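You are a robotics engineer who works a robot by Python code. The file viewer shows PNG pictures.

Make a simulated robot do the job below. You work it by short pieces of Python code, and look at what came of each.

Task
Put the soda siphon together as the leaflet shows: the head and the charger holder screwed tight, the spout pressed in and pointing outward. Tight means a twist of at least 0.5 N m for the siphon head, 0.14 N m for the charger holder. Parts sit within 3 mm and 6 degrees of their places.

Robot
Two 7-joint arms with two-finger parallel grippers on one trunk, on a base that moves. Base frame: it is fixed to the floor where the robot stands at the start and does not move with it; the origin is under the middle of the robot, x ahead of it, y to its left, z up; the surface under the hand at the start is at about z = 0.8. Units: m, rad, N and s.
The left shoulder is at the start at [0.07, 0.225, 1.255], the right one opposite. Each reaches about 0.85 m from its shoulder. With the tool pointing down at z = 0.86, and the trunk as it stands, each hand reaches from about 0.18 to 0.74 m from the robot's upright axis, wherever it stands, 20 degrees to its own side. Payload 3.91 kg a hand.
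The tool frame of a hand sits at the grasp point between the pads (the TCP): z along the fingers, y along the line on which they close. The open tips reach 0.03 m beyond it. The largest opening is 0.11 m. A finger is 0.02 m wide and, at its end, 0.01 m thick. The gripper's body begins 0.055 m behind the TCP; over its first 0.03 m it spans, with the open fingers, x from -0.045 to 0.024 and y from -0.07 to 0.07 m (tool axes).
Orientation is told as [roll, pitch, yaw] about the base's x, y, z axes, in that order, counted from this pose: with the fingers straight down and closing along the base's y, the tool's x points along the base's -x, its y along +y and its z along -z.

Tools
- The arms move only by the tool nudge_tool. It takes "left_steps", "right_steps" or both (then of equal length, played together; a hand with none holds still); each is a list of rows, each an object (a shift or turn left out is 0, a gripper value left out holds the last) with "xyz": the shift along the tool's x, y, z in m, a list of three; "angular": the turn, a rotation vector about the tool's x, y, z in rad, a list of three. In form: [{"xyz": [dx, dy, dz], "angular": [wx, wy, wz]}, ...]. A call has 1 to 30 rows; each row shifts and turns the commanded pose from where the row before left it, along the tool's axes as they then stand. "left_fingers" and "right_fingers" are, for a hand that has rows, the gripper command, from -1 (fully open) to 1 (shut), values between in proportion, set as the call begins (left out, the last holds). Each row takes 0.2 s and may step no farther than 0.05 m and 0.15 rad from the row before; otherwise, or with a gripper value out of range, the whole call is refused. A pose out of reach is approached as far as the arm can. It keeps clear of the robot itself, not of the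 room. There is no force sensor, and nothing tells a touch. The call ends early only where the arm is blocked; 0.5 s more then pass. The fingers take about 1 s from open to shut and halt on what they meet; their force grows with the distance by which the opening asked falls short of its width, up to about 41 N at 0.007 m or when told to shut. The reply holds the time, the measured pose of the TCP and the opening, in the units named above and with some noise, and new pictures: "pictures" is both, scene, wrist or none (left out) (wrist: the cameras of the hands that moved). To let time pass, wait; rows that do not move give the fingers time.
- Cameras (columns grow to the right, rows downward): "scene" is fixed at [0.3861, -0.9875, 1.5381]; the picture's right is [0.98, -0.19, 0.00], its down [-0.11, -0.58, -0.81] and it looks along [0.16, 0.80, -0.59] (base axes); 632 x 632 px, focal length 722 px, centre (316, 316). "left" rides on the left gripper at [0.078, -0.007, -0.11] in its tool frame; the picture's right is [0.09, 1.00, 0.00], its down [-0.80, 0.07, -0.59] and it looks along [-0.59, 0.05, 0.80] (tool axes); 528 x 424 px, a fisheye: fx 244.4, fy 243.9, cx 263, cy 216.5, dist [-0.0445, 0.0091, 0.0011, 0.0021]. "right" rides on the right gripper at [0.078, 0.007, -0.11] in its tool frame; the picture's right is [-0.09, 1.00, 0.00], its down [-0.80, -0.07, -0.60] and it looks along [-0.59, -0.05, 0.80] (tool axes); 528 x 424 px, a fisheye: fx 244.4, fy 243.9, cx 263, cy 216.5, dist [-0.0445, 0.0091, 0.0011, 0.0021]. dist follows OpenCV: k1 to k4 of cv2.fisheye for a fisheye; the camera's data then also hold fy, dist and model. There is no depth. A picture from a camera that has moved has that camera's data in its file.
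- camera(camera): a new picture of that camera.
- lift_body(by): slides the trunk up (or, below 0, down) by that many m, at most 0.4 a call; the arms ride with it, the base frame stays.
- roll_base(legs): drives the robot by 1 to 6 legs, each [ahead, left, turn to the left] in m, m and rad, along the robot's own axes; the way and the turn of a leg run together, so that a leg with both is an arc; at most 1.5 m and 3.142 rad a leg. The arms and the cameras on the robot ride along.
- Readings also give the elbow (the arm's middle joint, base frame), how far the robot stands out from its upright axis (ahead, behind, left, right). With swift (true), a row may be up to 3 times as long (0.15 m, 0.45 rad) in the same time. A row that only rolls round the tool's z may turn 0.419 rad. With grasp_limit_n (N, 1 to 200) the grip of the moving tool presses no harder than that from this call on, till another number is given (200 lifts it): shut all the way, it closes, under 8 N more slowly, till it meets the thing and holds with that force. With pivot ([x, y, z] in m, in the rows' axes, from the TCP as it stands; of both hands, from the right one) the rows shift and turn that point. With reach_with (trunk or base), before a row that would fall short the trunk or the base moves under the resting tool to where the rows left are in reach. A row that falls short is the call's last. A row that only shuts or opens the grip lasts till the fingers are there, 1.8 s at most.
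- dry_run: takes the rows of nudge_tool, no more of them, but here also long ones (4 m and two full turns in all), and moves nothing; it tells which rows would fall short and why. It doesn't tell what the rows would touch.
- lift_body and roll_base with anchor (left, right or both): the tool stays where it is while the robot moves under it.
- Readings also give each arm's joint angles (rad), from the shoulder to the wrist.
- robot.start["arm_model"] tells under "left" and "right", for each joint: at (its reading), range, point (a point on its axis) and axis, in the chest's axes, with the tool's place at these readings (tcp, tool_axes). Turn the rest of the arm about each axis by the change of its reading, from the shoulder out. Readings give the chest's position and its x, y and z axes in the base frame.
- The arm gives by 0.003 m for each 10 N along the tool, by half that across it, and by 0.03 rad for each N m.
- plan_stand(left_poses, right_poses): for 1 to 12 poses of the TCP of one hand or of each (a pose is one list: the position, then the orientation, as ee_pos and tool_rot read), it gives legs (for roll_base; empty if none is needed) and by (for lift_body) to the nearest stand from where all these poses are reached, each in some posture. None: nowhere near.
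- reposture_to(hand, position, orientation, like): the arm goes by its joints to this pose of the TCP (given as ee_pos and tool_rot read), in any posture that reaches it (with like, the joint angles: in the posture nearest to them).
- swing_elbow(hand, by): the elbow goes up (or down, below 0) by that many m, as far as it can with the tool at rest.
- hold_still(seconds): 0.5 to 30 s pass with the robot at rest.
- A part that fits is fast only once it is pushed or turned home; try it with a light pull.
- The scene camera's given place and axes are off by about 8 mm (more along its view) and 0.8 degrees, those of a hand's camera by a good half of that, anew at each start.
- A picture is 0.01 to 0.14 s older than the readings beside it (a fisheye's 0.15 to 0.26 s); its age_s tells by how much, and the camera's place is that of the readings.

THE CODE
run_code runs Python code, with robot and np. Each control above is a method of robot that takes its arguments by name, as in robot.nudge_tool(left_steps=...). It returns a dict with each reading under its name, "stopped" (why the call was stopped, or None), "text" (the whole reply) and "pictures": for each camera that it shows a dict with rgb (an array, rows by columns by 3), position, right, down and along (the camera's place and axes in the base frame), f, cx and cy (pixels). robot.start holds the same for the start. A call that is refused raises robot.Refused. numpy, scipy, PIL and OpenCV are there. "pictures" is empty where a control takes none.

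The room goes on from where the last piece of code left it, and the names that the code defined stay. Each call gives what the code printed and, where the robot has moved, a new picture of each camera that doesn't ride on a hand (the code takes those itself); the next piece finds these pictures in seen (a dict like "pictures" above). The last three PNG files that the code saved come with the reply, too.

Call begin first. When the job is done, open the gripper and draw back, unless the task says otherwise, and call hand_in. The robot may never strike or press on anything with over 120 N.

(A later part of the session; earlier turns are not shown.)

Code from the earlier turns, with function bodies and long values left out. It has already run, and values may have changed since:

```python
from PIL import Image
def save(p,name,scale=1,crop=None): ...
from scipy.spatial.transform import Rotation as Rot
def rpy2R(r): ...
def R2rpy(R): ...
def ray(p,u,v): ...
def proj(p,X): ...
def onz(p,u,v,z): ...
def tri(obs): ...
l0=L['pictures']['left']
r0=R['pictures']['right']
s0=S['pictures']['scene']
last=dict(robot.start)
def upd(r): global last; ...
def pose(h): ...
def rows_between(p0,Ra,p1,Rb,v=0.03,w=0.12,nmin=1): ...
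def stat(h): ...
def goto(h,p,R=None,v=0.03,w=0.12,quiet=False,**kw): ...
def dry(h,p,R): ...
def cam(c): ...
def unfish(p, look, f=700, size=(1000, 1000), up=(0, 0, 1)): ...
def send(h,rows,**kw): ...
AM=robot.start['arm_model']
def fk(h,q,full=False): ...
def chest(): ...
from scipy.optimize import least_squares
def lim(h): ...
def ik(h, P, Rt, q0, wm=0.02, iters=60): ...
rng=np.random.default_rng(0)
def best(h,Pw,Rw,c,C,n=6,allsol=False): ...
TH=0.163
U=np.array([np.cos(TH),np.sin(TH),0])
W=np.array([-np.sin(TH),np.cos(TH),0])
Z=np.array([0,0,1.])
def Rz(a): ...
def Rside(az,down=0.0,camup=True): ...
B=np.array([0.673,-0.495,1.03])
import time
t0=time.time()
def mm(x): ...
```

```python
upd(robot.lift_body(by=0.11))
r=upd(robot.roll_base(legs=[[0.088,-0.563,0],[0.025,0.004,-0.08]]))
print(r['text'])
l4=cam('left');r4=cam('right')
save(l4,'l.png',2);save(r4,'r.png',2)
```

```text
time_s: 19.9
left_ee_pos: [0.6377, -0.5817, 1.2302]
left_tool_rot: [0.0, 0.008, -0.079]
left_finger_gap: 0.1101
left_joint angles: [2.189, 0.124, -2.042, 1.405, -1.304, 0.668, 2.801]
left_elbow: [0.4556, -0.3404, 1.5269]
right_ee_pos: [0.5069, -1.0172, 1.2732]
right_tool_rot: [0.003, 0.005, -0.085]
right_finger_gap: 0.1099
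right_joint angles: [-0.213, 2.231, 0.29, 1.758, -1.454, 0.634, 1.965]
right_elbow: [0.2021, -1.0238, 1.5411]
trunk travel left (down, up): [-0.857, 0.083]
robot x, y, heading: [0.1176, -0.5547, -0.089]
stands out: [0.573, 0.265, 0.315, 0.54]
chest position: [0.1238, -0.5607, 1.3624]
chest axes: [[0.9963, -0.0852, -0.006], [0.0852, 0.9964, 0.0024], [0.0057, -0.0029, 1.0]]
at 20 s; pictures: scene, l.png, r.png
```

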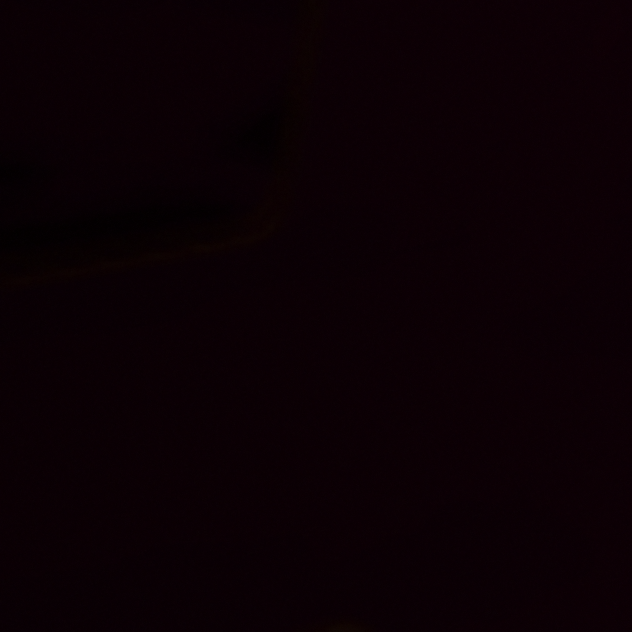

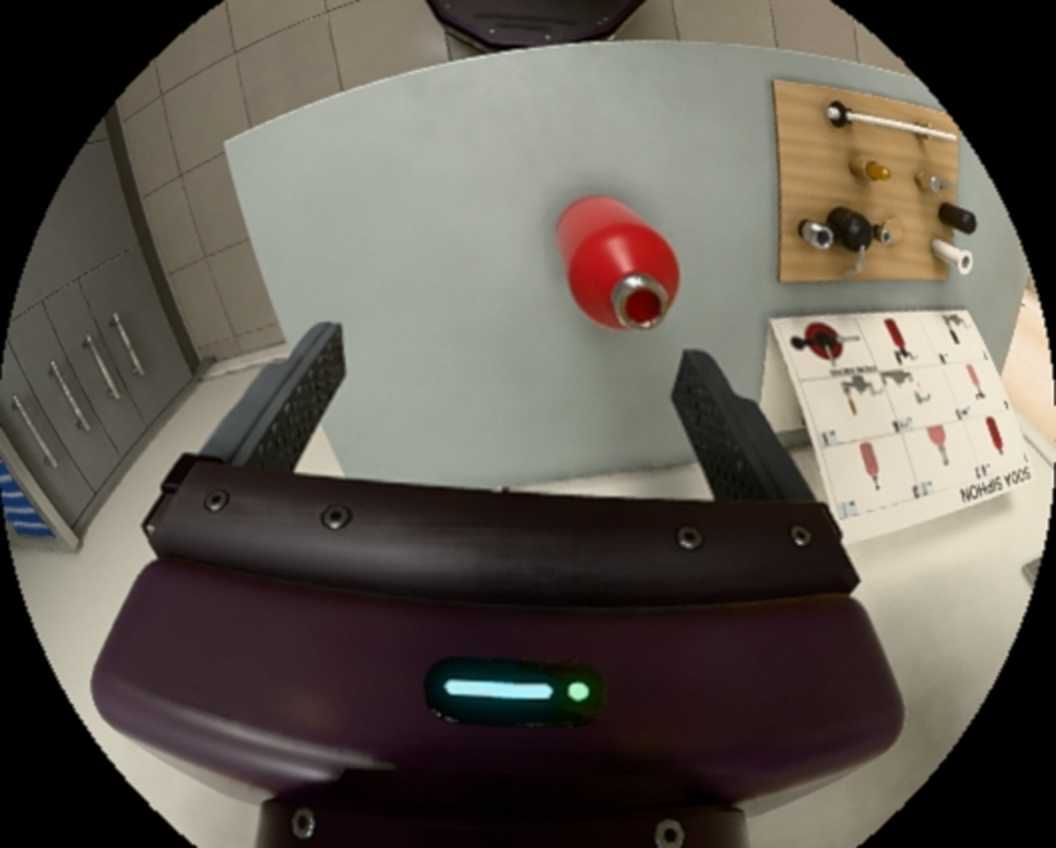

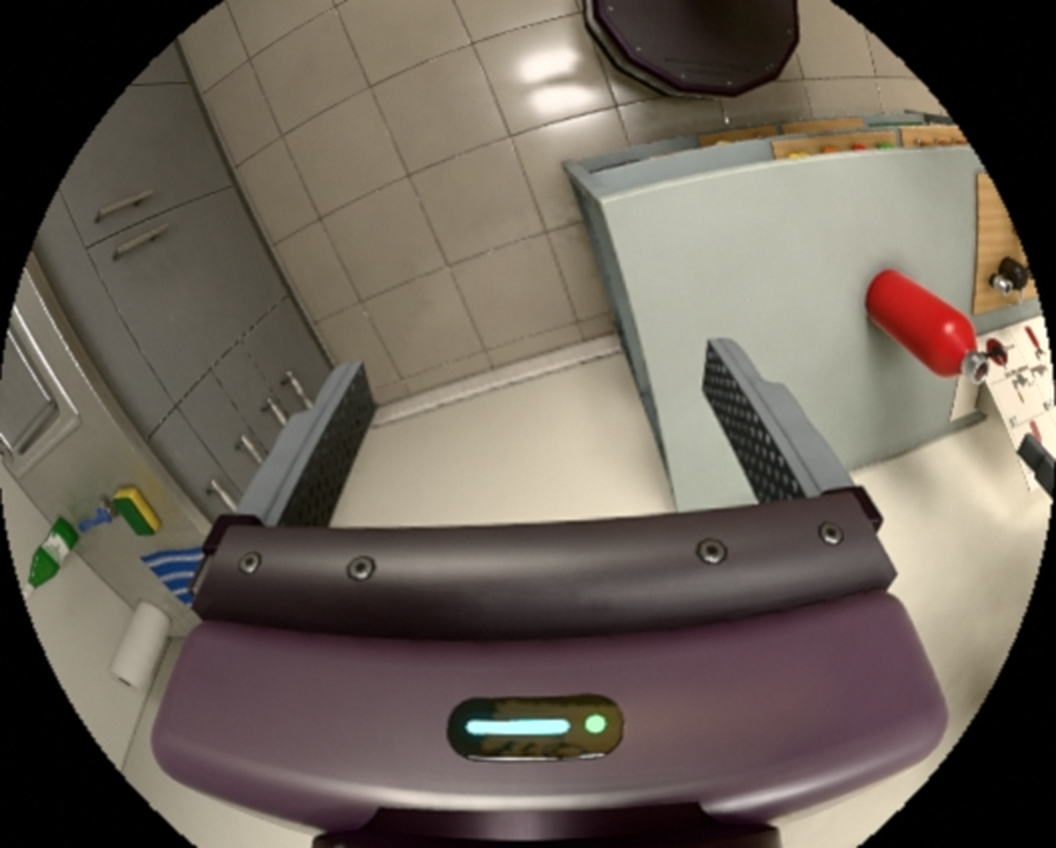

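```python
c,C=chest()
Pt=[0.55,-0.78,1.08];Rr=Rside(1.0,0.1)
sols=best('right',Pt,Rr,c,C,10,True)
for m,q in sols: print(round(m,2),q.round(2), c+C@fk('right',q,True)[2][3])
for az in [0.3,0.6,1.0,1.4,1.8]:
    print(az,best('right',[B[0],B[1],0.89],Rside(az,0.2),c,C,6))
```

```text
0.6 [-0.27  1.03 -0.15  1.92 -0.43  0.57 -2.47] [ 0.125  -1.0411  1.206 ]
0.59 [ 0.81  1.39 -1.61  1.92  0.33  0.59 -2.1 ] [ 0.1979 -1.0829  1.3099]
0.59 [ 0.79  1.39 -1.59  1.92  0.33  0.59 -2.1 ] [ 0.1974 -1.0828  1.3095]
0.59 [ 0.42  1.38 -1.17  1.93  0.22  0.6  -2.16] [ 0.183  -1.081   1.2957]
0.59 [ 0.4   1.37 -1.14  1.93  0.21  0.6  -2.16] [ 0.1822 -1.0809  1.2949]
0.58 [ 0.11  1.33 -0.79  1.93  0.09  0.6  -2.22] [ 0.168  -1.0771  1.2792]
0.3 (np.float64(0.42), array([ 0.5 ,  0.01, -1.56,  0.91,  0.8 , -0.24, -2.31]))
0.6 (np.float64(0.57), array([ 0.57,  0.17, -1.54,  1.01,  0.54, -0.01, -2.28]))
1.0 (np.float64(0.62), array([ 0.66,  0.22, -1.47,  0.93,  0.16,  0.4 , -2.34]))
1.4 (np.float64(0.42), array([ 0.83,  0.02, -1.58,  0.47, -0.14,  0.92, -2.42]))
1.8 None
at 20 s; pictures: none, as the robot has not moved
```

```python
r=upd(robot.reposture_to(hand='right',position=Pt,orientation=R2rpy(Rr).tolist(),like=[0.1,1.3,-0.8,1.92,0.1,0.6,-2.2]))
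print(r['text'])
r5=cam('right');save(r5,'r.png',2)
```

```text
time_s: 25.6
left_ee_pos: [0.6357, -0.5795, 1.2307]
left_tool_rot: [0.002, 0.006, -0.077]
left_finger_gap: 0.1101
left_joint angles: [2.19, 0.126, -2.042, 1.407, -1.304, 0.67, 2.801]
left_elbow: [0.4556, -0.3404, 1.5269]
right_ee_pos: [0.5499, -0.7807, 1.0813]
right_tool_rot: [-0.02, 1.474, -2.162]
right_finger_gap: 0.1099
right_joint angles: [0.087, 1.337, -0.768, 1.941, 0.087, 0.602, -2.215]
right_elbow: [0.1626, -1.0769, 1.279]
trunk travel left (down, up): [-0.857, 0.083]
robot x, y, heading: [0.1177, -0.5547, -0.089]
stands out: [0.57, 0.265, 0.316, 0.588]
chest position: [0.1204, -0.5593, 1.3614]
chest axes: [[0.9964, -0.0853, -0.0036], [0.0853, 0.9964, 0.0017], [0.0035, -0.002, 1.0]]
at 26 s; pictures: scene, r.png
```

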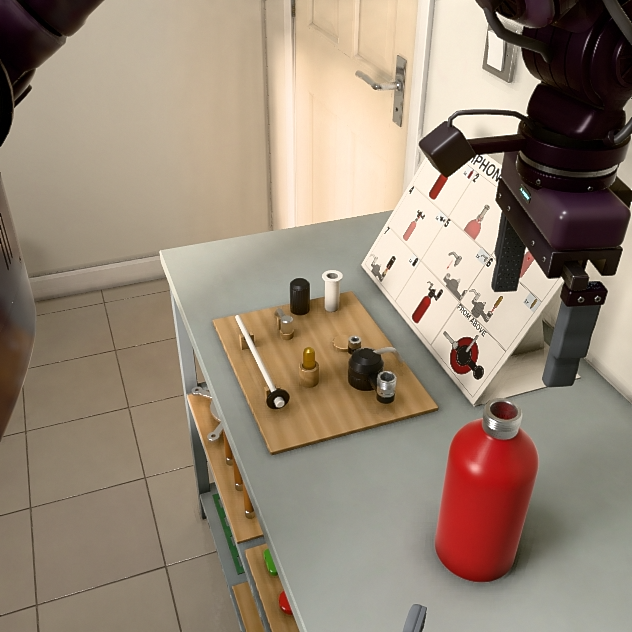

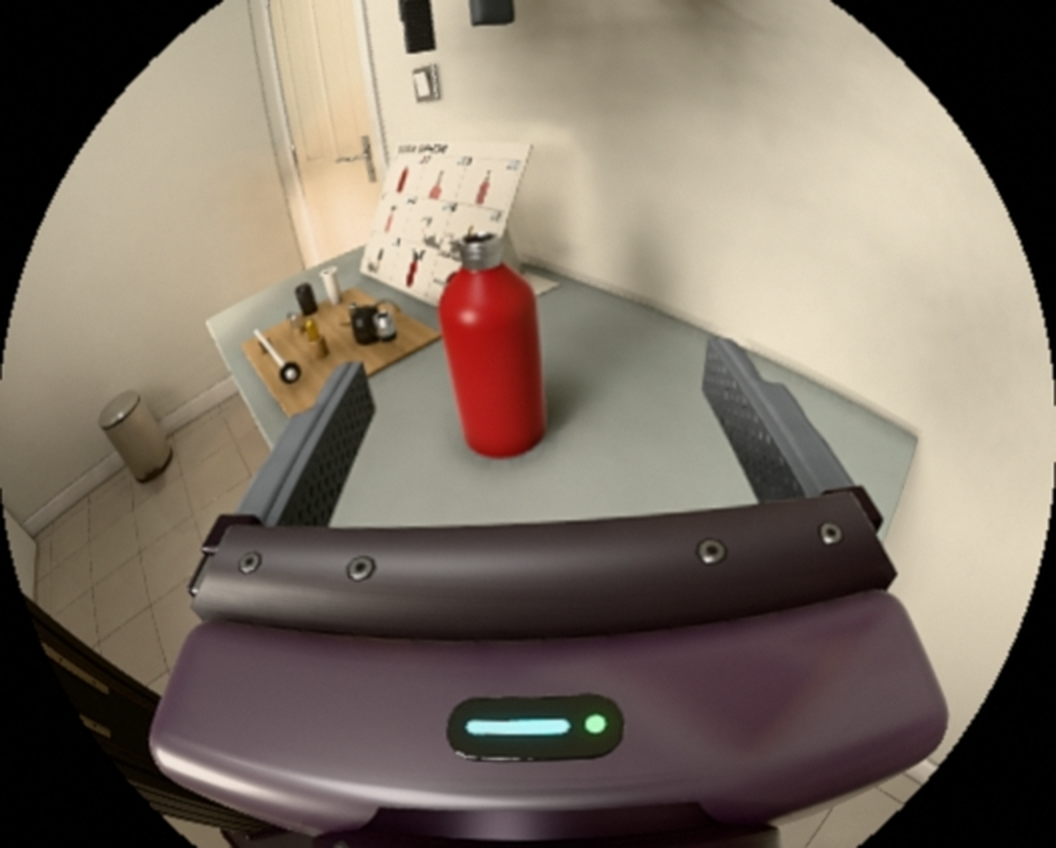

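```python
def shot(h,n=2):
    ps=[];Ps=[];Rs=[]
    for i in range(n):
        r=robot.camera(camera=h);ps.append(r['pictures'][h])
    p=dict(ps[-1]);p['rgb']=np.mean([x['rgb'].astype(float) for x in ps],0).round().astype(np.uint8)
    for k in ['position','right','down','along']: p[k]=np.mean([x[k] for x in ps],0)
    p['hand']=h
    return p
def D(yaw,pitch=0,roll=0): return Rz(yaw)@rpy2R([roll,pitch,0])
views={}
goto('left',[0.58,-0.35,1.15],D(0))
goto('left',[0.53,-0.12,0.99],D(0));views['a']=shot('left')
r=robot.camera(camera='left');print(r.keys());
for i in range(4):
    p=cam('left');print(p['position'],p['along'],p['right'])
goto('left',[0.54,-0.12,0.99],D(-1.45));views['b']=shot('left')
goto('left',[0.53,-0.12,0.99],D(-2.95));views['c']=shot('left')
for k in 'abc': save(views[k],k+'.png',2)
```

```text
left pos [ 0.5796 -0.3485  1.1483] rot [-0.006  0.    -0.004] gap 0.1101 q [ 2.26   0.866 -2.264  1.984 -1.269  0.339  2.67 ] t 28.0
  err [-0.0004  0.0015 -0.0017] [-0.006  0.    -0.004]
left pos [ 0.53   -0.1223  0.9929] rot [ 0.003  0.    -0.004] gap 0.1101 q [ 1.936  1.487 -2.297  1.766 -1.21  -0.042  1.915] t 31.2
  err [ 0.     -0.0023  0.0029] [ 0.003 -0.    -0.004]
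dict_keys(['stopped', 'text', 'taken', 'pictures'])
[ 0.4533 -0.1293  1.1036] [ 0.5909  0.0517 -0.8051] [-0.0844  0.9965  0.0021]
[ 0.4533 -0.1293  1.1036] [ 0.5909  0.0517 -0.8051] [-0.0844  0.9965  0.0021]
[ 0.4533 -0.1293  1.1036] [ 0.5909  0.0517 -0.8051] [-0.0844  0.9965  0.0021]
[ 0.4533 -0.1293  1.1036] [ 0.5909  0.0517 -0.8051] [-0.0844  0.9965  0.0021]
left pos [ 0.5405 -0.1188  0.9899] rot [-0.002  0.001 -1.444] gap 0.1101 q [ 1.869  1.459 -2.234  1.724 -1.203 -0.023  0.461] t 34.3
  err [ 0.0005  0.0012 -0.0001] [0.0007 0.0021 0.006 ]
left pos [ 0.5284 -0.1211  0.9883] rot [ 0.007  0.003 -2.955] gap 0.1101 q [ 1.813  1.51  -2.166  1.766 -1.213 -0.049 -1.056] t 37.2
  err [-0.0016 -0.0011 -0.0017] [-0.0063 -0.0043 -0.005 ]
at 37 s; pictures: scene, a.png, b.png, c.png
```

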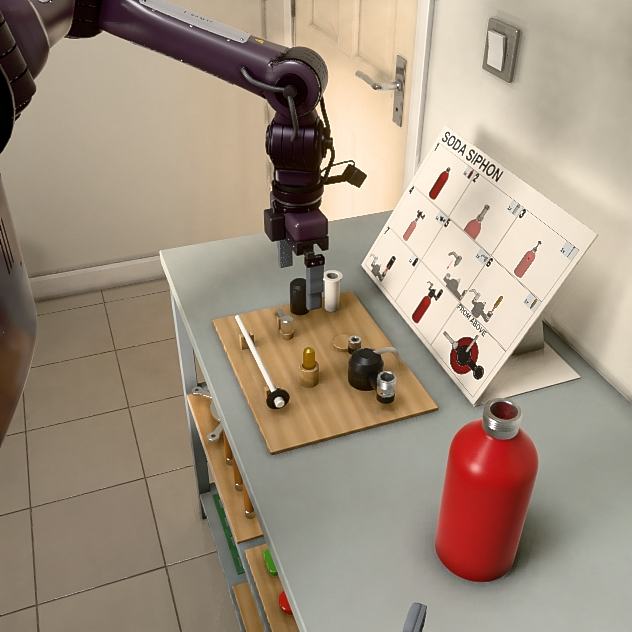

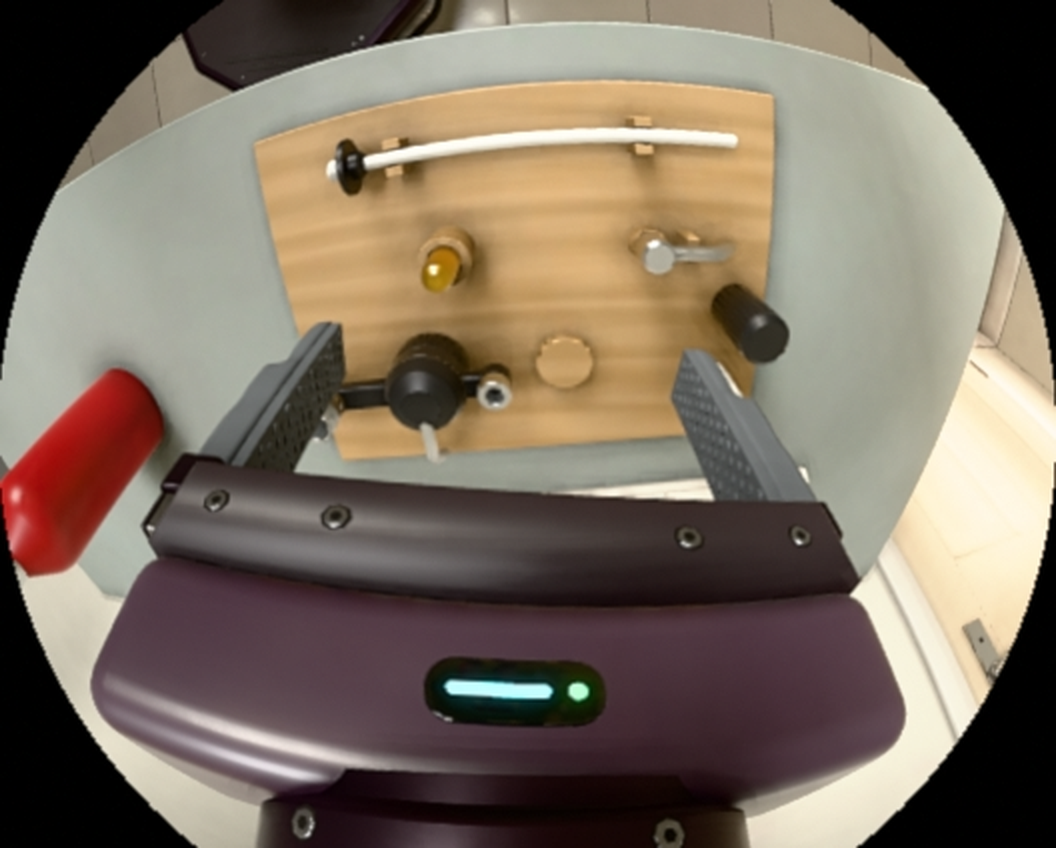

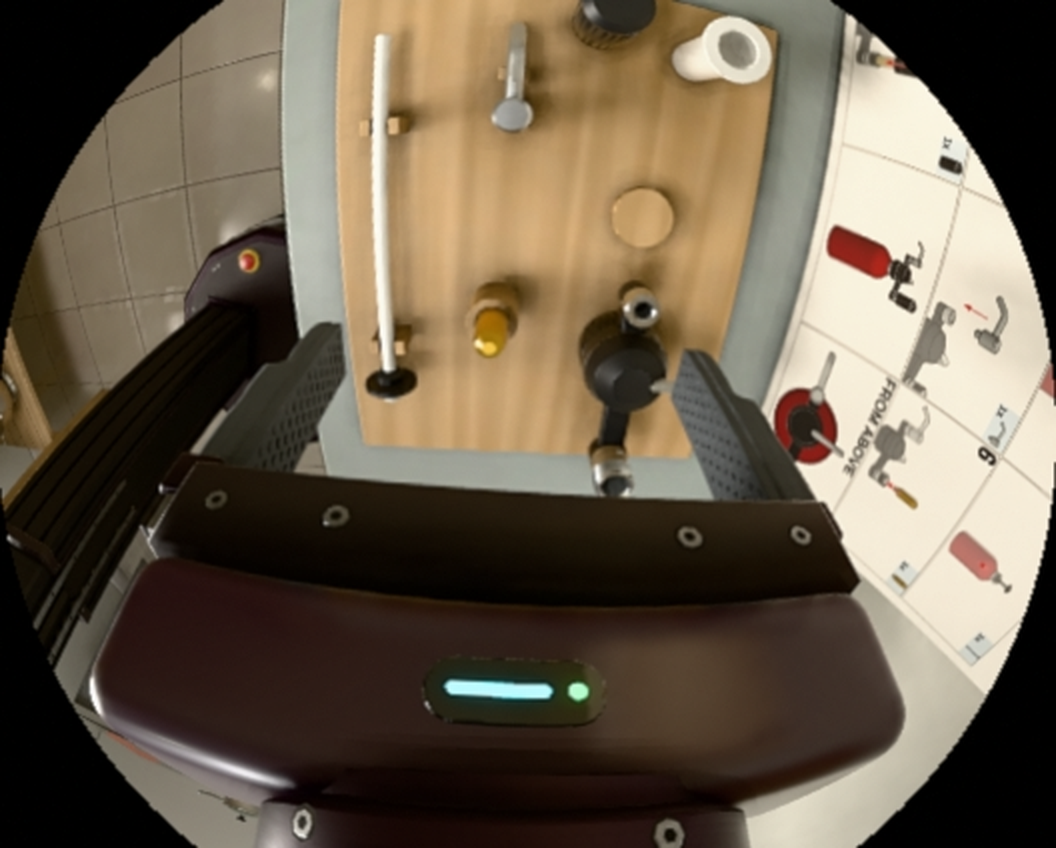

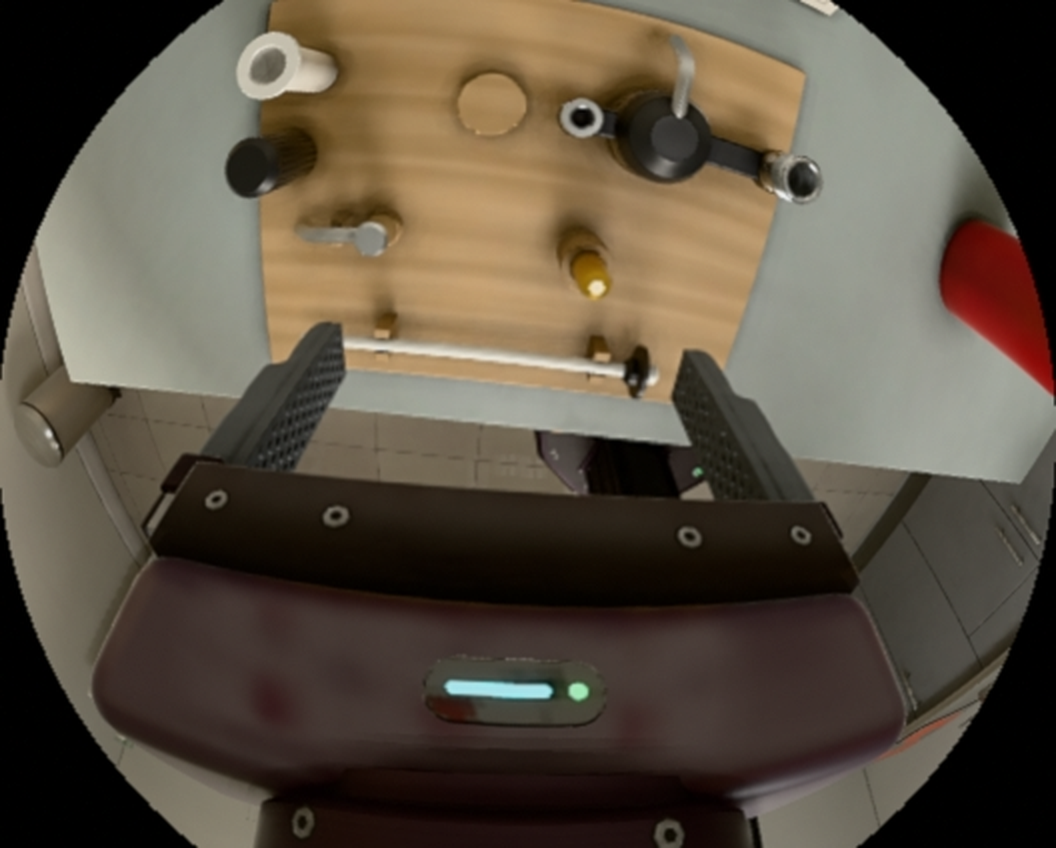

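```python
def settle(n=3,verbose=False):
    global last
    rs=[robot.hold_still(seconds=0.5) for i in range(n)]
    r=dict(rs[-1])
    for h in ['left','right']:
        r[h+'_ee_pos']=np.mean([x[h+'_ee_pos'] for x in rs],0)
        Rm=Rot.from_matrix(np.array([rpy2R(x[h+'_tool_rot']) for x in rs])).mean().as_matrix()
        r[h+'_tool_rot']=R2rpy(Rm)
    if verbose:
        for x in rs: print(x['left_ee_pos'],x['left_tool_rot'],x['right_ee_pos'],x['right_tool_rot'])
    last=r
settle(6,True)
for i in range(4):
    robot.hold_still(seconds=0.5);p=cam('left');print(p['position'],p['along'],p['right'])
```

```text
[0.5287, -0.1213, 0.9883] [0.007, 0.001, -2.951] [0.5497, -0.7785, 1.0804] [-0.014, 1.472, -2.155]
[0.5286, -0.1213, 0.9884] [0.007, 0.001, -2.95] [0.5496, -0.7785, 1.0804] [-0.014, 1.472, -2.153]
[0.5286, -0.1213, 0.9884] [0.007, 0.001, -2.95] [0.5496, -0.7785, 1.0804] [-0.014, 1.472, -2.153]
[0.5286, -0.1213, 0.9884] [0.007, 0.001, -2.95] [0.5496, -0.7785, 1.0804] [-0.014, 1.472, -2.153]
[0.5286, -0.1213, 0.9884] [0.007, 0.001, -2.95] [0.5496, -0.7785, 1.0804] [-0.014, 1.472, -2.153]
[0.5286, -0.1213, 0.9884] [0.007, 0.001, -2.95] [0.5496, -0.7785, 1.0804] [-0.014, 1.472, -2.153]
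[ 0.6037 -0.0997  1.0985] [-0.57   -0.168  -0.8043] [ 0.2753 -0.9613  0.0056]
[ 0.6037 -0.0997  1.0985] [-0.57   -0.168  -0.8043] [ 0.2754 -0.9613  0.0056]
[ 0.6037 -0.0997  1.0985] [-0.57   -0.168  -0.8043] [ 0.2754 -0.9613  0.0056]
[ 0.6037 -0.0997  1.0985] [-0.57   -0.168  -0.8043] [ 0.2754 -0.9613  0.0056]
at 42 s; pictures: scene
```

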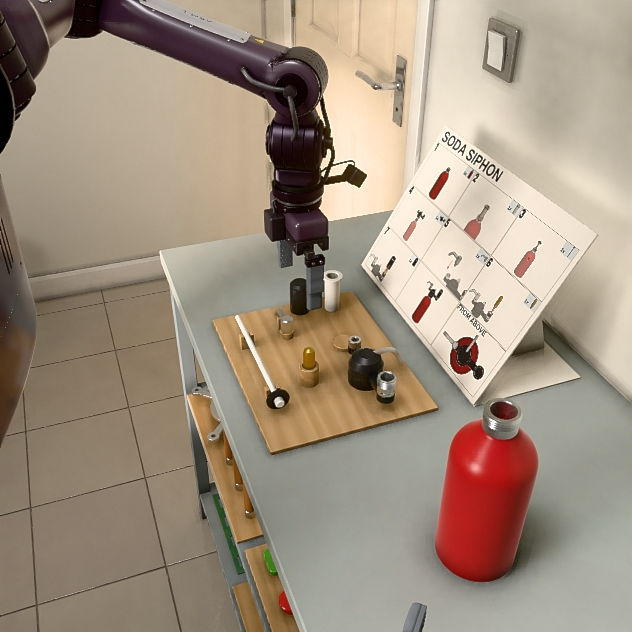

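```python
def settle(t=0.8): upd(robot.hold_still(seconds=t))
def go(h,p,R=None,fix=1,tol=0.0006,quiet=False,**kw):
    if R is None: R=pose(h)[1]
    p=np.array(p,float)
    r=goto(h,p,R,quiet=True,**kw);settle()
    for i in range(fix):
        p1,R1=pose(h)
        e=np.linalg.norm(p1-p);ea=np.linalg.norm(Rot.from_matrix(R1@R.T).as_rotvec())
        if (e<tol and ea<0.004) or e>0.008 or ea>0.04: break
        goto(h,p,R,quiet=True);settle(0.6)
    if not quiet:
        stat(h); p1,R1=pose(h); print('  err',p1-p,Rot.from_matrix(R1@R.T).as_rotvec())
    return r
_shot=shot
def shot(h,n=2):
    ps=[cam(h) for i in range(n)]
    p=dict(ps[-1]);p['rgb']=np.mean([x['rgb'].astype(float) for x in ps],0).round().astype(np.uint8)
    p['hand']=h
    if h!='scene': p['tcp'],p['Rt']=pose(h)
    return p
views={}
settle();views['c']=shot('left')
go('left',[0.56,-0.14,1.0],D(-4.4));views['d']=shot('left')
go('left',[0.57,-0.10,0.95],D(-2.95));views['e']=shot('left')
go('left',[0.55,-0.07,1.0],D(-1.45));views['b']=shot('left')
go('left',[0.60,-0.12,0.95],D(0));views['a']=shot('left')
go('left',[0.53,-0.12,0.95],D(0,-0.5));views['f']=shot('left')
go('left',[0.60,-0.10,1.05],D(0));views['g']=shot('left')
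for k in 'abc': save(views[k],k+'.png',2)
```

```text
left pos [ 0.5603 -0.138   1.0006] rot [0.    0.004 1.88 ] gap 0.1101 q [ 1.815  1.382 -2.169  1.707 -1.206 -0.002 -2.436] t 48.2
  err [0.0003 0.002  0.0006] [-0.0038 -0.0012 -0.0032]
left pos [ 0.5699 -0.0997  0.9504] rot [ 0.     0.002 -2.951] gap 0.1101 q [ 1.553  1.337 -2.044  1.508 -1.077  0.023 -1.117] t 53.1
  err [-0.0001  0.0003  0.0004] [ 0.0004 -0.002  -0.001 ]
left pos [ 0.5515 -0.0698  0.9999] rot [-0.002 -0.005 -1.445] gap 0.1101 q [ 1.511  1.478 -1.826  1.553 -1.255  0.005  0.286] t 58.0
  err [ 0.0015  0.0002 -0.0001] [-0.0052  0.0014  0.005 ]
left pos [ 0.6006 -0.1207  0.9499] rot [ 0.003 -0.001 -0.002] gap 0.1101 q [ 1.288  1.237 -1.702  1.4   -1.161 -0.028  1.817] t 63.0
  err [ 0.0006 -0.0007 -0.0001] [ 0.003 -0.001 -0.002]
left pos [ 0.5296 -0.1181  0.9501] rot [ 0.001 -0.501 -0.001] gap 0.1101 q [ 1.059  1.733 -1.829  1.957 -0.312 -0.274  1.676] t 66.6
  err [-0.0004  0.0019  0.0001] [ 0.0009 -0.001  -0.0005]
left pos [ 0.5998 -0.1032  1.0526] rot [0.001 0.005 0.003] gap 0.1101 q [ 1.354  1.335 -1.457  1.461 -1.47  -0.042  1.782] t 71.4
  err [-0.0002 -0.0032  0.0026] [0.001 0.005 0.003]
at 71 s; pictures: scene, a.png, b.png, c.png
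```

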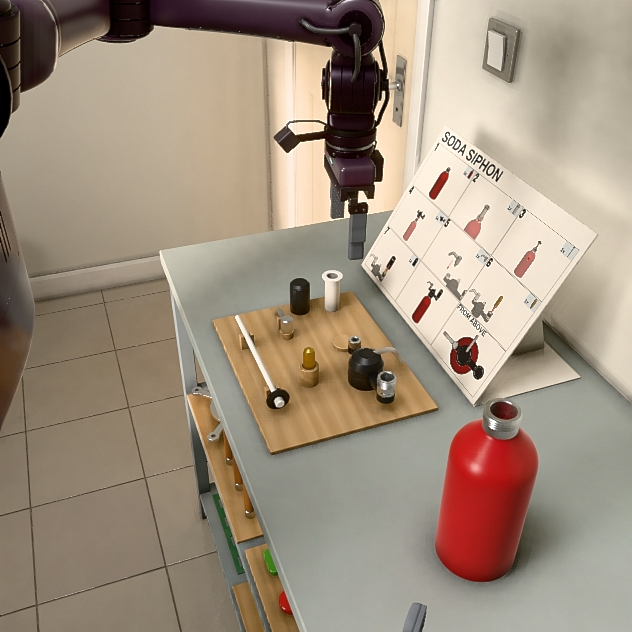

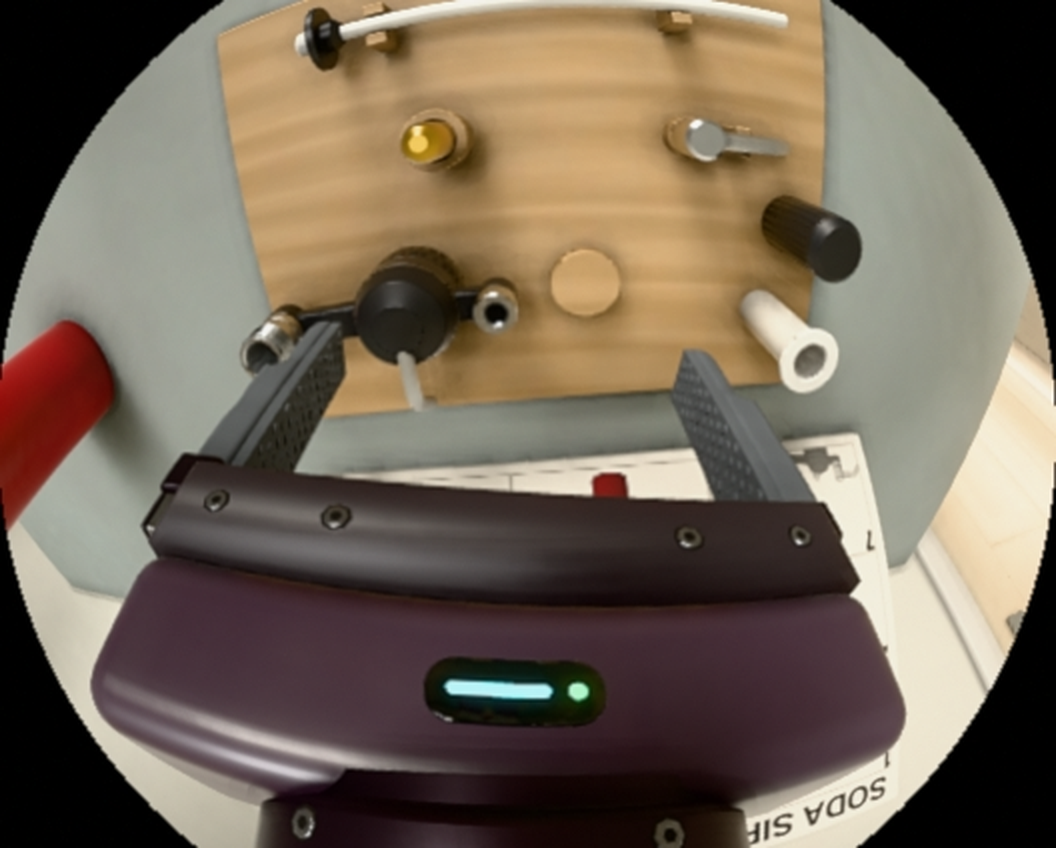

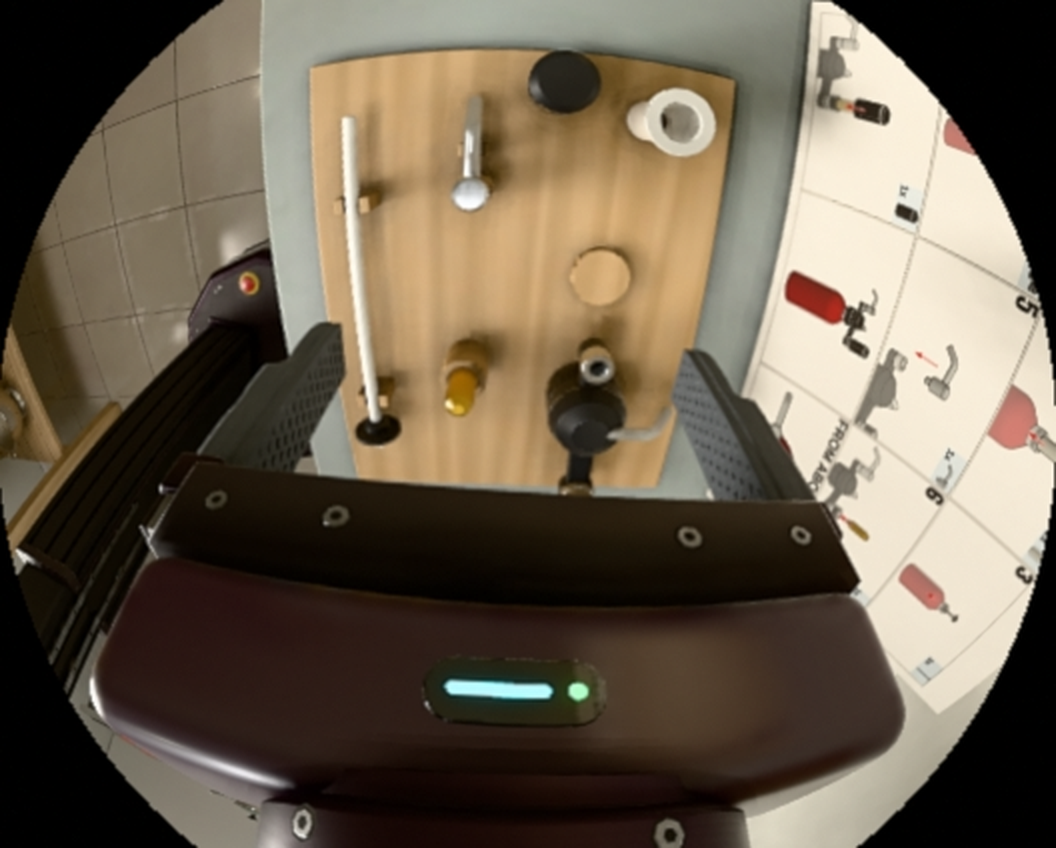

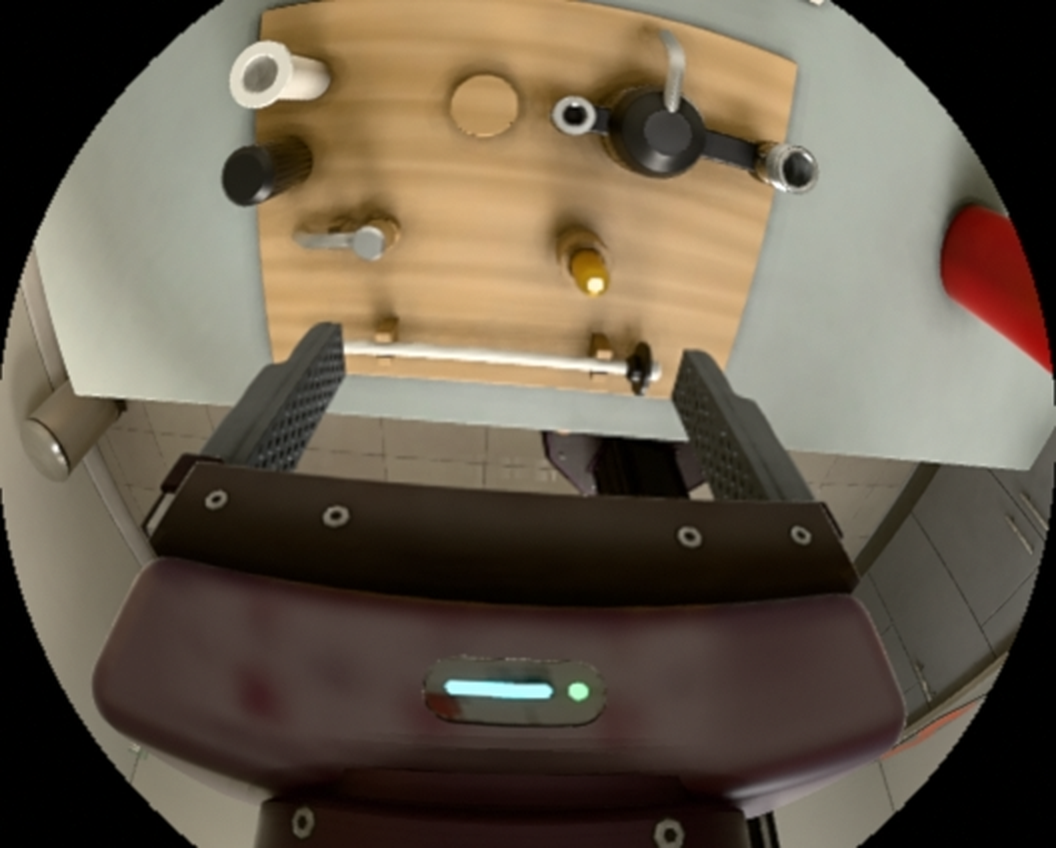

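```python
for k in 'def': save(views[k],k+'.png',2)
```

```text
at 71 s; pictures: d.png, e.png, f.png
```

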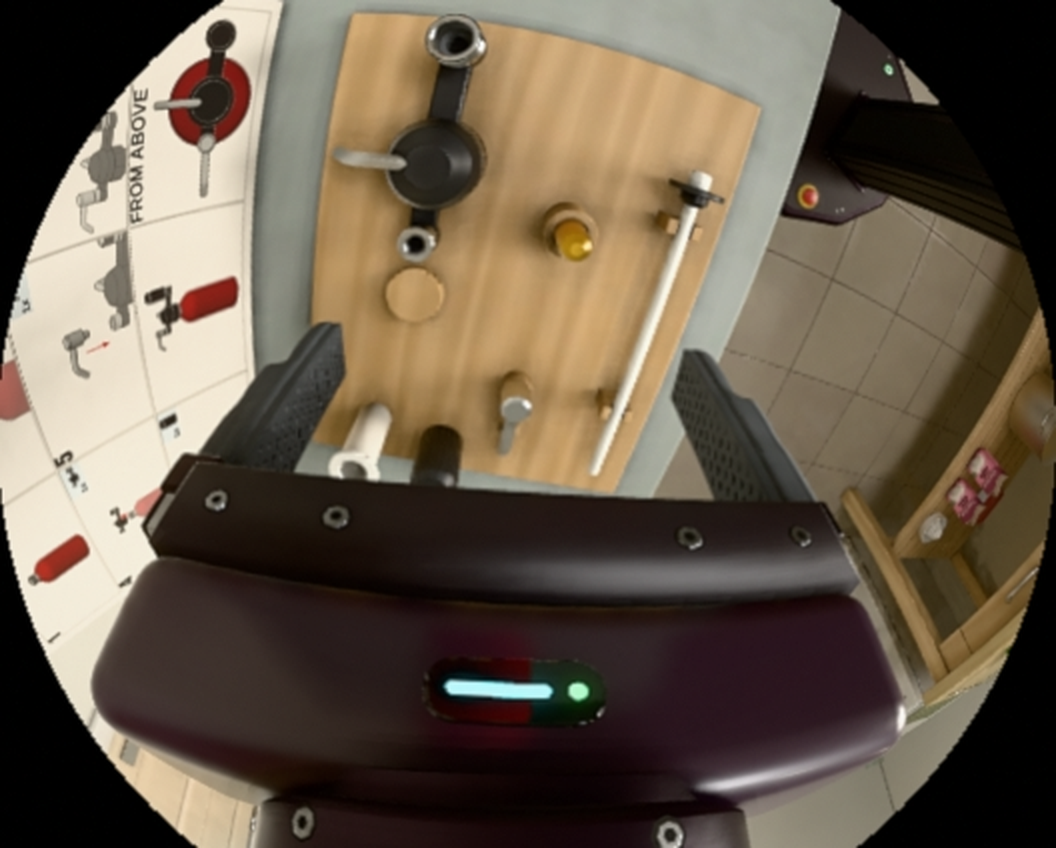

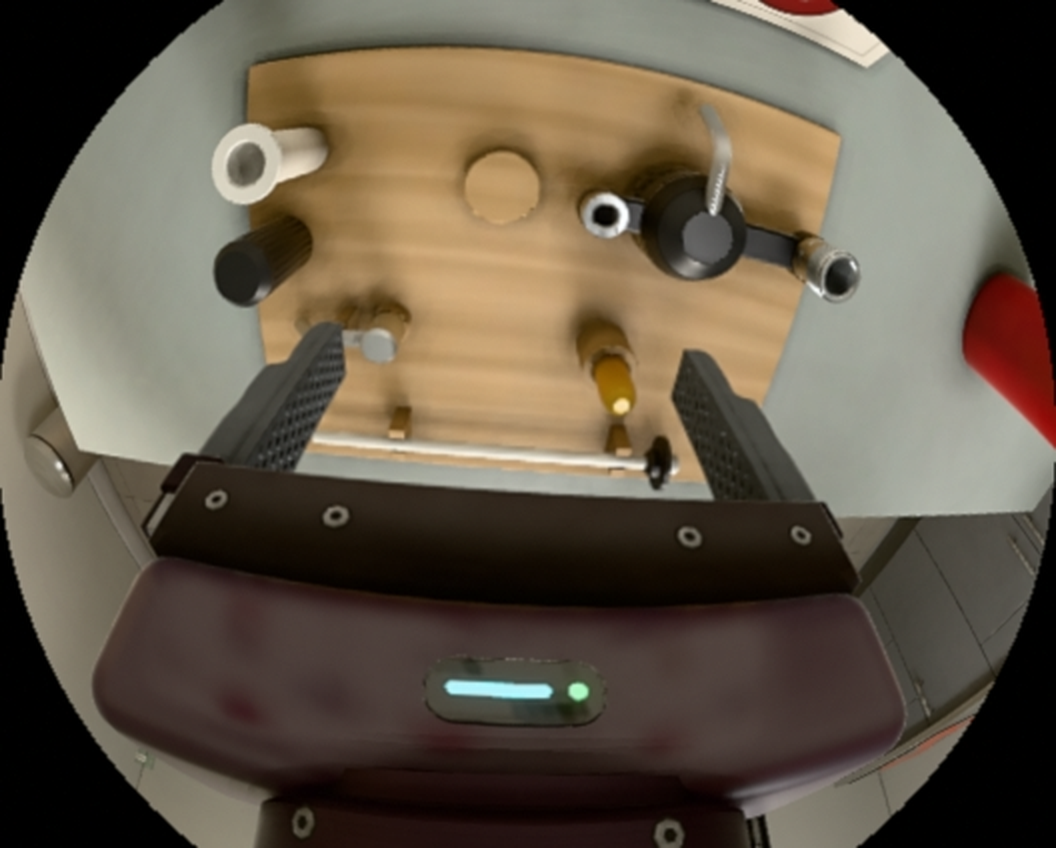

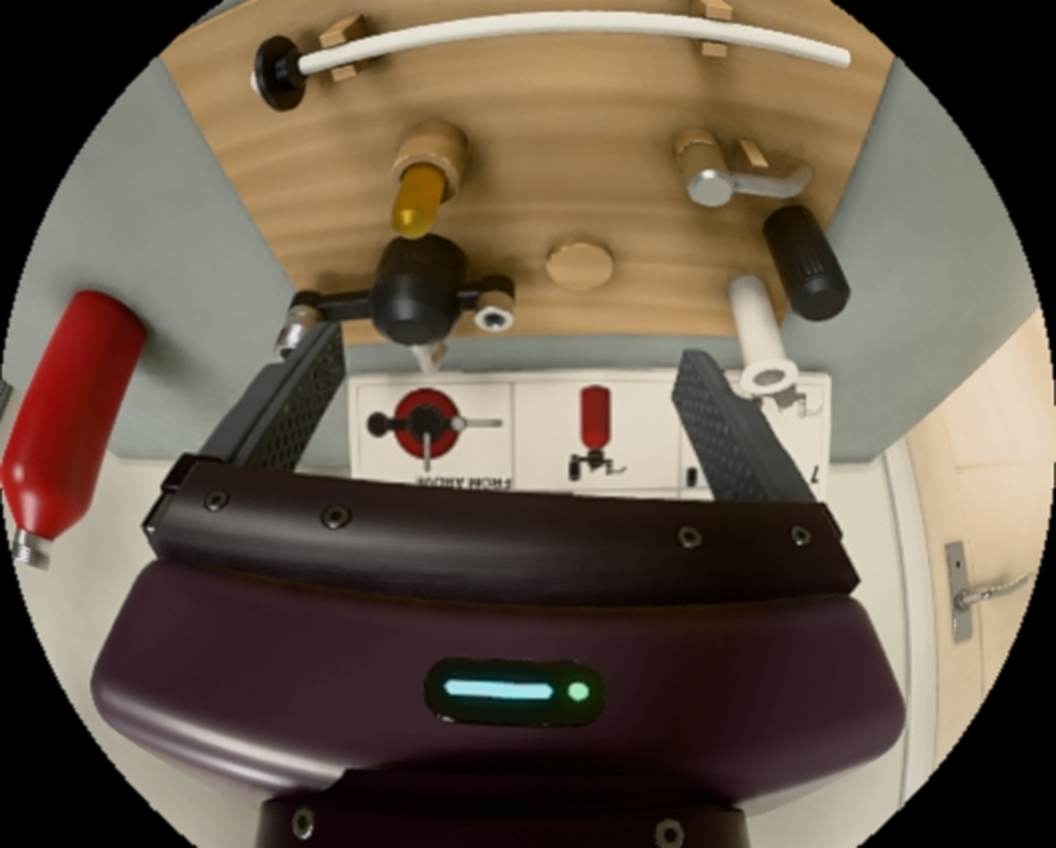

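```python
obsL={
'a':dict(FR=(218,38),disc=(585,283),spout=(706,140),ssock=(496,313),sleeve=(809,359),holder=(838,250),head=(401,323),tip=(788,21),lbl=(858,433)),
'b':dict(FL=(310,68),BL=(736,80),disc=(600,277),spout=(470,194),ssock=(597,368),sleeve=(681,122),holder=(565,83),head=(589,434),tip=(348,118)),
'c':dict(BR=(797,64),BL=(262,11),disc=(484,105),spout=(370,242),ssock=(573,115),sleeve=(260,74),holder=(244,177),head=(667,132),csock=(797,169)),
'd':dict(BR=(352,13),FR=(761,107),disc=(414,294),spout=(516,408),ssock=(415,244),head=(427,165),csock=(455,39),tip=(595,474)),
'e':dict(BR=(841,134),BL=(249,67),disc=(502,187),spout=(378,345),ssock=(605,215),sleeve=(246,164),holder=(237,276),head=(707,238),csock=(839,275),lbr=(868,67)),
'f':dict(disc=(579,265),spout=(711,188),ssock=(494,318),sleeve=(769,377),tip=(850,60),lbl=(830,375),lbr=(349,377)),
}
CAL={'left':np.zeros(6),'right':np.zeros(6),'scene':np.zeros(6)}
def corr(p,x=None):
    if x is None: x=CAL[p.get('hand','scene')]
    M=np.stack([p['right'],p['down'],p['along']],1)
    u,s_,vt=np.linalg.svd(M);M=u@vt
    q=dict(p);q['position']=p['position']+M@x[:3];M2=M@Rot.from_rotvec(x[3:6]).as_matrix()
    q['right'],q['down'],q['along']=M2.T
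    return q
def px2(uv): return (np.array(uv,float)-0.5)/2
names=sorted({n for v in obsL.values() for n in v})
def initpt(n):
    o=[(views[k],*px2(v[n])) for k,v in obsL.items() if n in v]
    if len(o)<2: return onz(*o[0],0.81)
    return tri(o)[0]
X0=np.array([initpt(n) for n in names])
def res(x):
    X=x[6:].reshape(-1,3);out=[]
    for k,v in obsL.items():
        p=corr(views[k],x[:6])
        for n,uv in v.items(): out+=list(proj(p,X[names.index(n)])[0]-px2(uv))
    out+=list(x[:3]/0.004*0.5)+list(x[3:6]/0.008*0.5)+list((X-X0).ravel()/0.05*0.5)
    return np.array(out)
x0=np.r_[np.zeros(6),X0.ravel()]
print('rms0',np.sqrt(np.mean(res(x0)**2)))
s=least_squares(res,x0,loss='soft_l1',f_scale=0.7,x_scale=0.001)
nobs=2*sum(len(v) for v in obsL.values())
print('rms',np.sqrt(np.mean(s.fun[:nobs]**2)),s.x[:6])
print('sd',np.sqrt(np.diag(np.linalg.inv(s.jac.T@s.jac)))[:6]*0.5)
PT={n:X for n,X in zip(names,s.x[6:].reshape(-1,3))}
for n in names: print(n,PT[n])
i=0
for k,v in obsL.items():
    print(k,{n:s.fun[i+2*j:i+2*j+2].round(1).tolist() for j,n in enumerate(v)});i+=2*len(v)
CAL['left']=s.x[:6].copy()
```

```text
rms0 3.129620292093497
rms 0.6227560237393308 [ 0.0033  0.0049  0.0045  0.005   0.0168 -0.0107]
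sd [0.0008 0.001  0.001  0.0027 0.003  0.0029]
BL [0.6542 0.0764 0.8068]
BR [ 0.7172 -0.2478  0.8054]
FL [0.3988 0.0256 0.8071]
FR [ 0.464  -0.2947  0.8114]
csock [ 0.6366 -0.2397  0.8659]
disc [ 0.6083 -0.0807  0.811 ]
head [ 0.6227 -0.1708  0.8559]
holder [0.5515 0.03   0.8628]
lbl [0.6929 0.1663 0.7989]
lbr [ 0.7731 -0.2518  0.8008]
sleeve [0.6078 0.0268 0.8728]
spout [ 0.5193 -0.0415  0.8407]
ssock [ 0.6147 -0.1258  0.8511]
tip [ 0.4404 -0.0063  0.8344]
a {'FR': [0.1, 0.1], 'disc': [1.1, 0.0], 'spout': [0.4, 0.6], 'ssock': [1.2, 0.1], 'sleeve': [0.6, 0.8], 'holder': [0.5, 0.8], 'head': [-0.4, 1.9], 'tip': [0.1, 0.1], 'lbl': [-0.4, -0.1]}
b {'FL': [-0.0, -0.0], 'BL': [-0.0, -0.0], 'disc': [0.5, -0.1], 'spout': [0.1, -0.1], 'ssock': [0.6, 0.2], 'sleeve': [-0.8, -0.5], 'holder': [-0.4, -0.9], 'head': [0.3, -0.1], 'tip': [-0.5, -0.4]}
c {'BR': [-0.3, -1.2], 'BL': [-0.3, -0.2], 'disc': [-0.2, -0.3], 'spout': [-1.2, -0.2], 'ssock': [-0.5, -0.7], 'sleeve': [-0.1, -0.5], 'holder': [0.4, -0.6], 'head': [-0.8, -0.2], 'csock': [-0.8, -0.3]}
d {'BR': [-0.1, -0.4], 'FR': [0.1, 0.0], 'disc': [0.6, -0.3], 'spout': [0.3, 0.4], 'ssock': [0.5, -0.5], 'head': [1.3, -0.5], 'csock': [-0.5, -1.9], 'tip': [-0.1, 0.6]}
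e {'BR': [-0.1, 0.9], 'BL': [0.3, 0.1], 'disc': [0.5, 0.4], 'spout': [0.8, 0.3], 'ssock': [0.1, 0.6], 'sleeve': [0.8, 0.2], 'holder': [2.0, 0.5], 'head': [-0.4, 0.3], 'csock': [-0.2, 1.3], 'lbr': [-0.4, -0.1]}
f {'disc': [-0.1, -0.0], 'spout': [-1.1, -0.4], 'ssock': [-0.7, -0.1], 'sleeve': [-0.4, -0.1], 'tip': [-1.6, -0.0], 'lbl': [0.3, 0.2], 'lbr': [-0.7, 0.2]}
at 71 s; pictures: none, as the robot has not moved
```

```python
from PIL import ImageDraw
def circ(c,r,n=48,ax=(0,0,1)):
    ax=np.array(ax,float);ax/=np.linalg.norm(ax)
    e1=np.cross(ax,[0,1,0] if abs(ax[1])<0.9 else [1,0,0]);e1/=np.linalg.norm(e1);e2=np.cross(ax,e1)
    t=np.linspace(0,2*np.pi,n+1);return np.array(c)+r*(np.cos(t)[:,None]*e1+np.sin(t)[:,None]*e2)
def view(p,look,half=0.05,size=700,up=None,curves=(),pts=(),grid=False,gamma=1.0):
    q=corr(p);look=np.array(look,float)
    dist=np.linalg.norm(look-q['position'])
    if up is None:
        a=(look-q['position'])/dist
        up=Z if abs(a[2])<0.97 else q['down']
    v=unfish(q,look,f=size/2/half*dist,size=(size,size),up=up)
    rgb=v['rgb'] if gamma==1 else (255*(v['rgb']/255.)**gamma).astype(np.uint8)
    im=Image.fromarray(rgb);d=ImageDraw.Draw(im)
    cols=['lime','cyan','magenta','yellow','orange','blue']
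    for i,c_ in enumerate(curves):
        uv=proj(v,c_)
        if len(uv)>10:
            for a in uv: d.ellipse([a[0]-1,a[1]-1,a[0]+1,a[1]+1],fill=cols[i%6])
        else: d.line([tuple(a) for a in uv],fill=cols[i%6],width=1)
    for X in pts:
        a=proj(v,X)[0];d.line([a[0]-6,a[1],a[0]+6,a[1]],fill='red');d.line([a[0],a[1]-6,a[0],a[1]+6],fill='red')
    v['im']=im;return v
def tile(vs,name,cols=None):
    ims=[v['im'] if isinstance(v,dict) else v for v in vs];cols=cols or len(ims)
    w,h=ims[0].size;rows=-(-len(ims)//cols);o=Image.new('RGB',(w*cols,h*rows))
    for i,im in enumerate(ims): o.paste(im,((i%cols)*w,(i//cols)*h))
    o.save(name)
def T(p,x): return p['tcp']+np.atleast_2d(x)@p['Rt'].T
p=views['g']
cv=[T(p,[[-.01,s_*.055,-.03],[-.01,s_*.055,.03],[.01,s_*.055,.03],[.01,s_*.055,-.03]]) for s_ in (1,-1)]
tile([view(p,T(p,[0,0,0.01])[0],0.09,1000,curves=cv)],'f.png')
go('left',[0.66,-0.40,1.15],D(0),fix=0,quiet=True)
go('left',[0.675,-0.49,1.11],D(0));views['n1']=shot('left')
go('left',[0.675,-0.49,1.11],D(-1.57));views['n2']=shot('left')
go('left',[0.675,-0.49,1.11],D(-3.1));views['n3']=shot('left')
go('left',[0.675,-0.49,1.11],D(-4.4));views['n4']=shot('left')
vs=[view(views[k],B,0.04,600) for k in ['n1','n2','n3','n4']]
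tile(vs,'n.png',2)
```

```text
left pos [ 0.6756 -0.49    1.1102] rot [0.    0.008 0.007] gap 0.1101 q [ 1.895  0.347 -2.063  1.414 -1.244  0.363  2.71 ] t 79.0
  err [0.0006 0.     0.0002] [-0.     0.008  0.007]
left pos [ 0.676  -0.4899  1.1096] rot [ 0.002  0.002 -1.571] gap 0.1101 q [ 2.007  0.298 -2.234  1.466 -1.086  0.459  1.229] t 84.6
  err [ 0.001   0.0001 -0.0004] [ 0.002 -0.002 -0.001]
left pos [ 0.6742 -0.49    1.1115] rot [ 0.002  0.003 -3.107] gap 0.1101 q [ 1.998  0.309 -2.217  1.463 -1.1    0.454 -0.318] t 89.5
  err [-0.0008  0.      0.0015] [-0.0019 -0.0031 -0.007 ]
left pos [ 0.6761 -0.489   1.1086] rot [0.003 0.005 1.885] gap 0.1101 q [ 2.005  0.305 -2.234  1.466 -1.082  0.464 -1.604] t 94.2
  err [ 0.0011  0.001  -0.0014] [-0.0057  0.0013  0.0018]
at 94 s; pictures: scene, f.png, n.png
```

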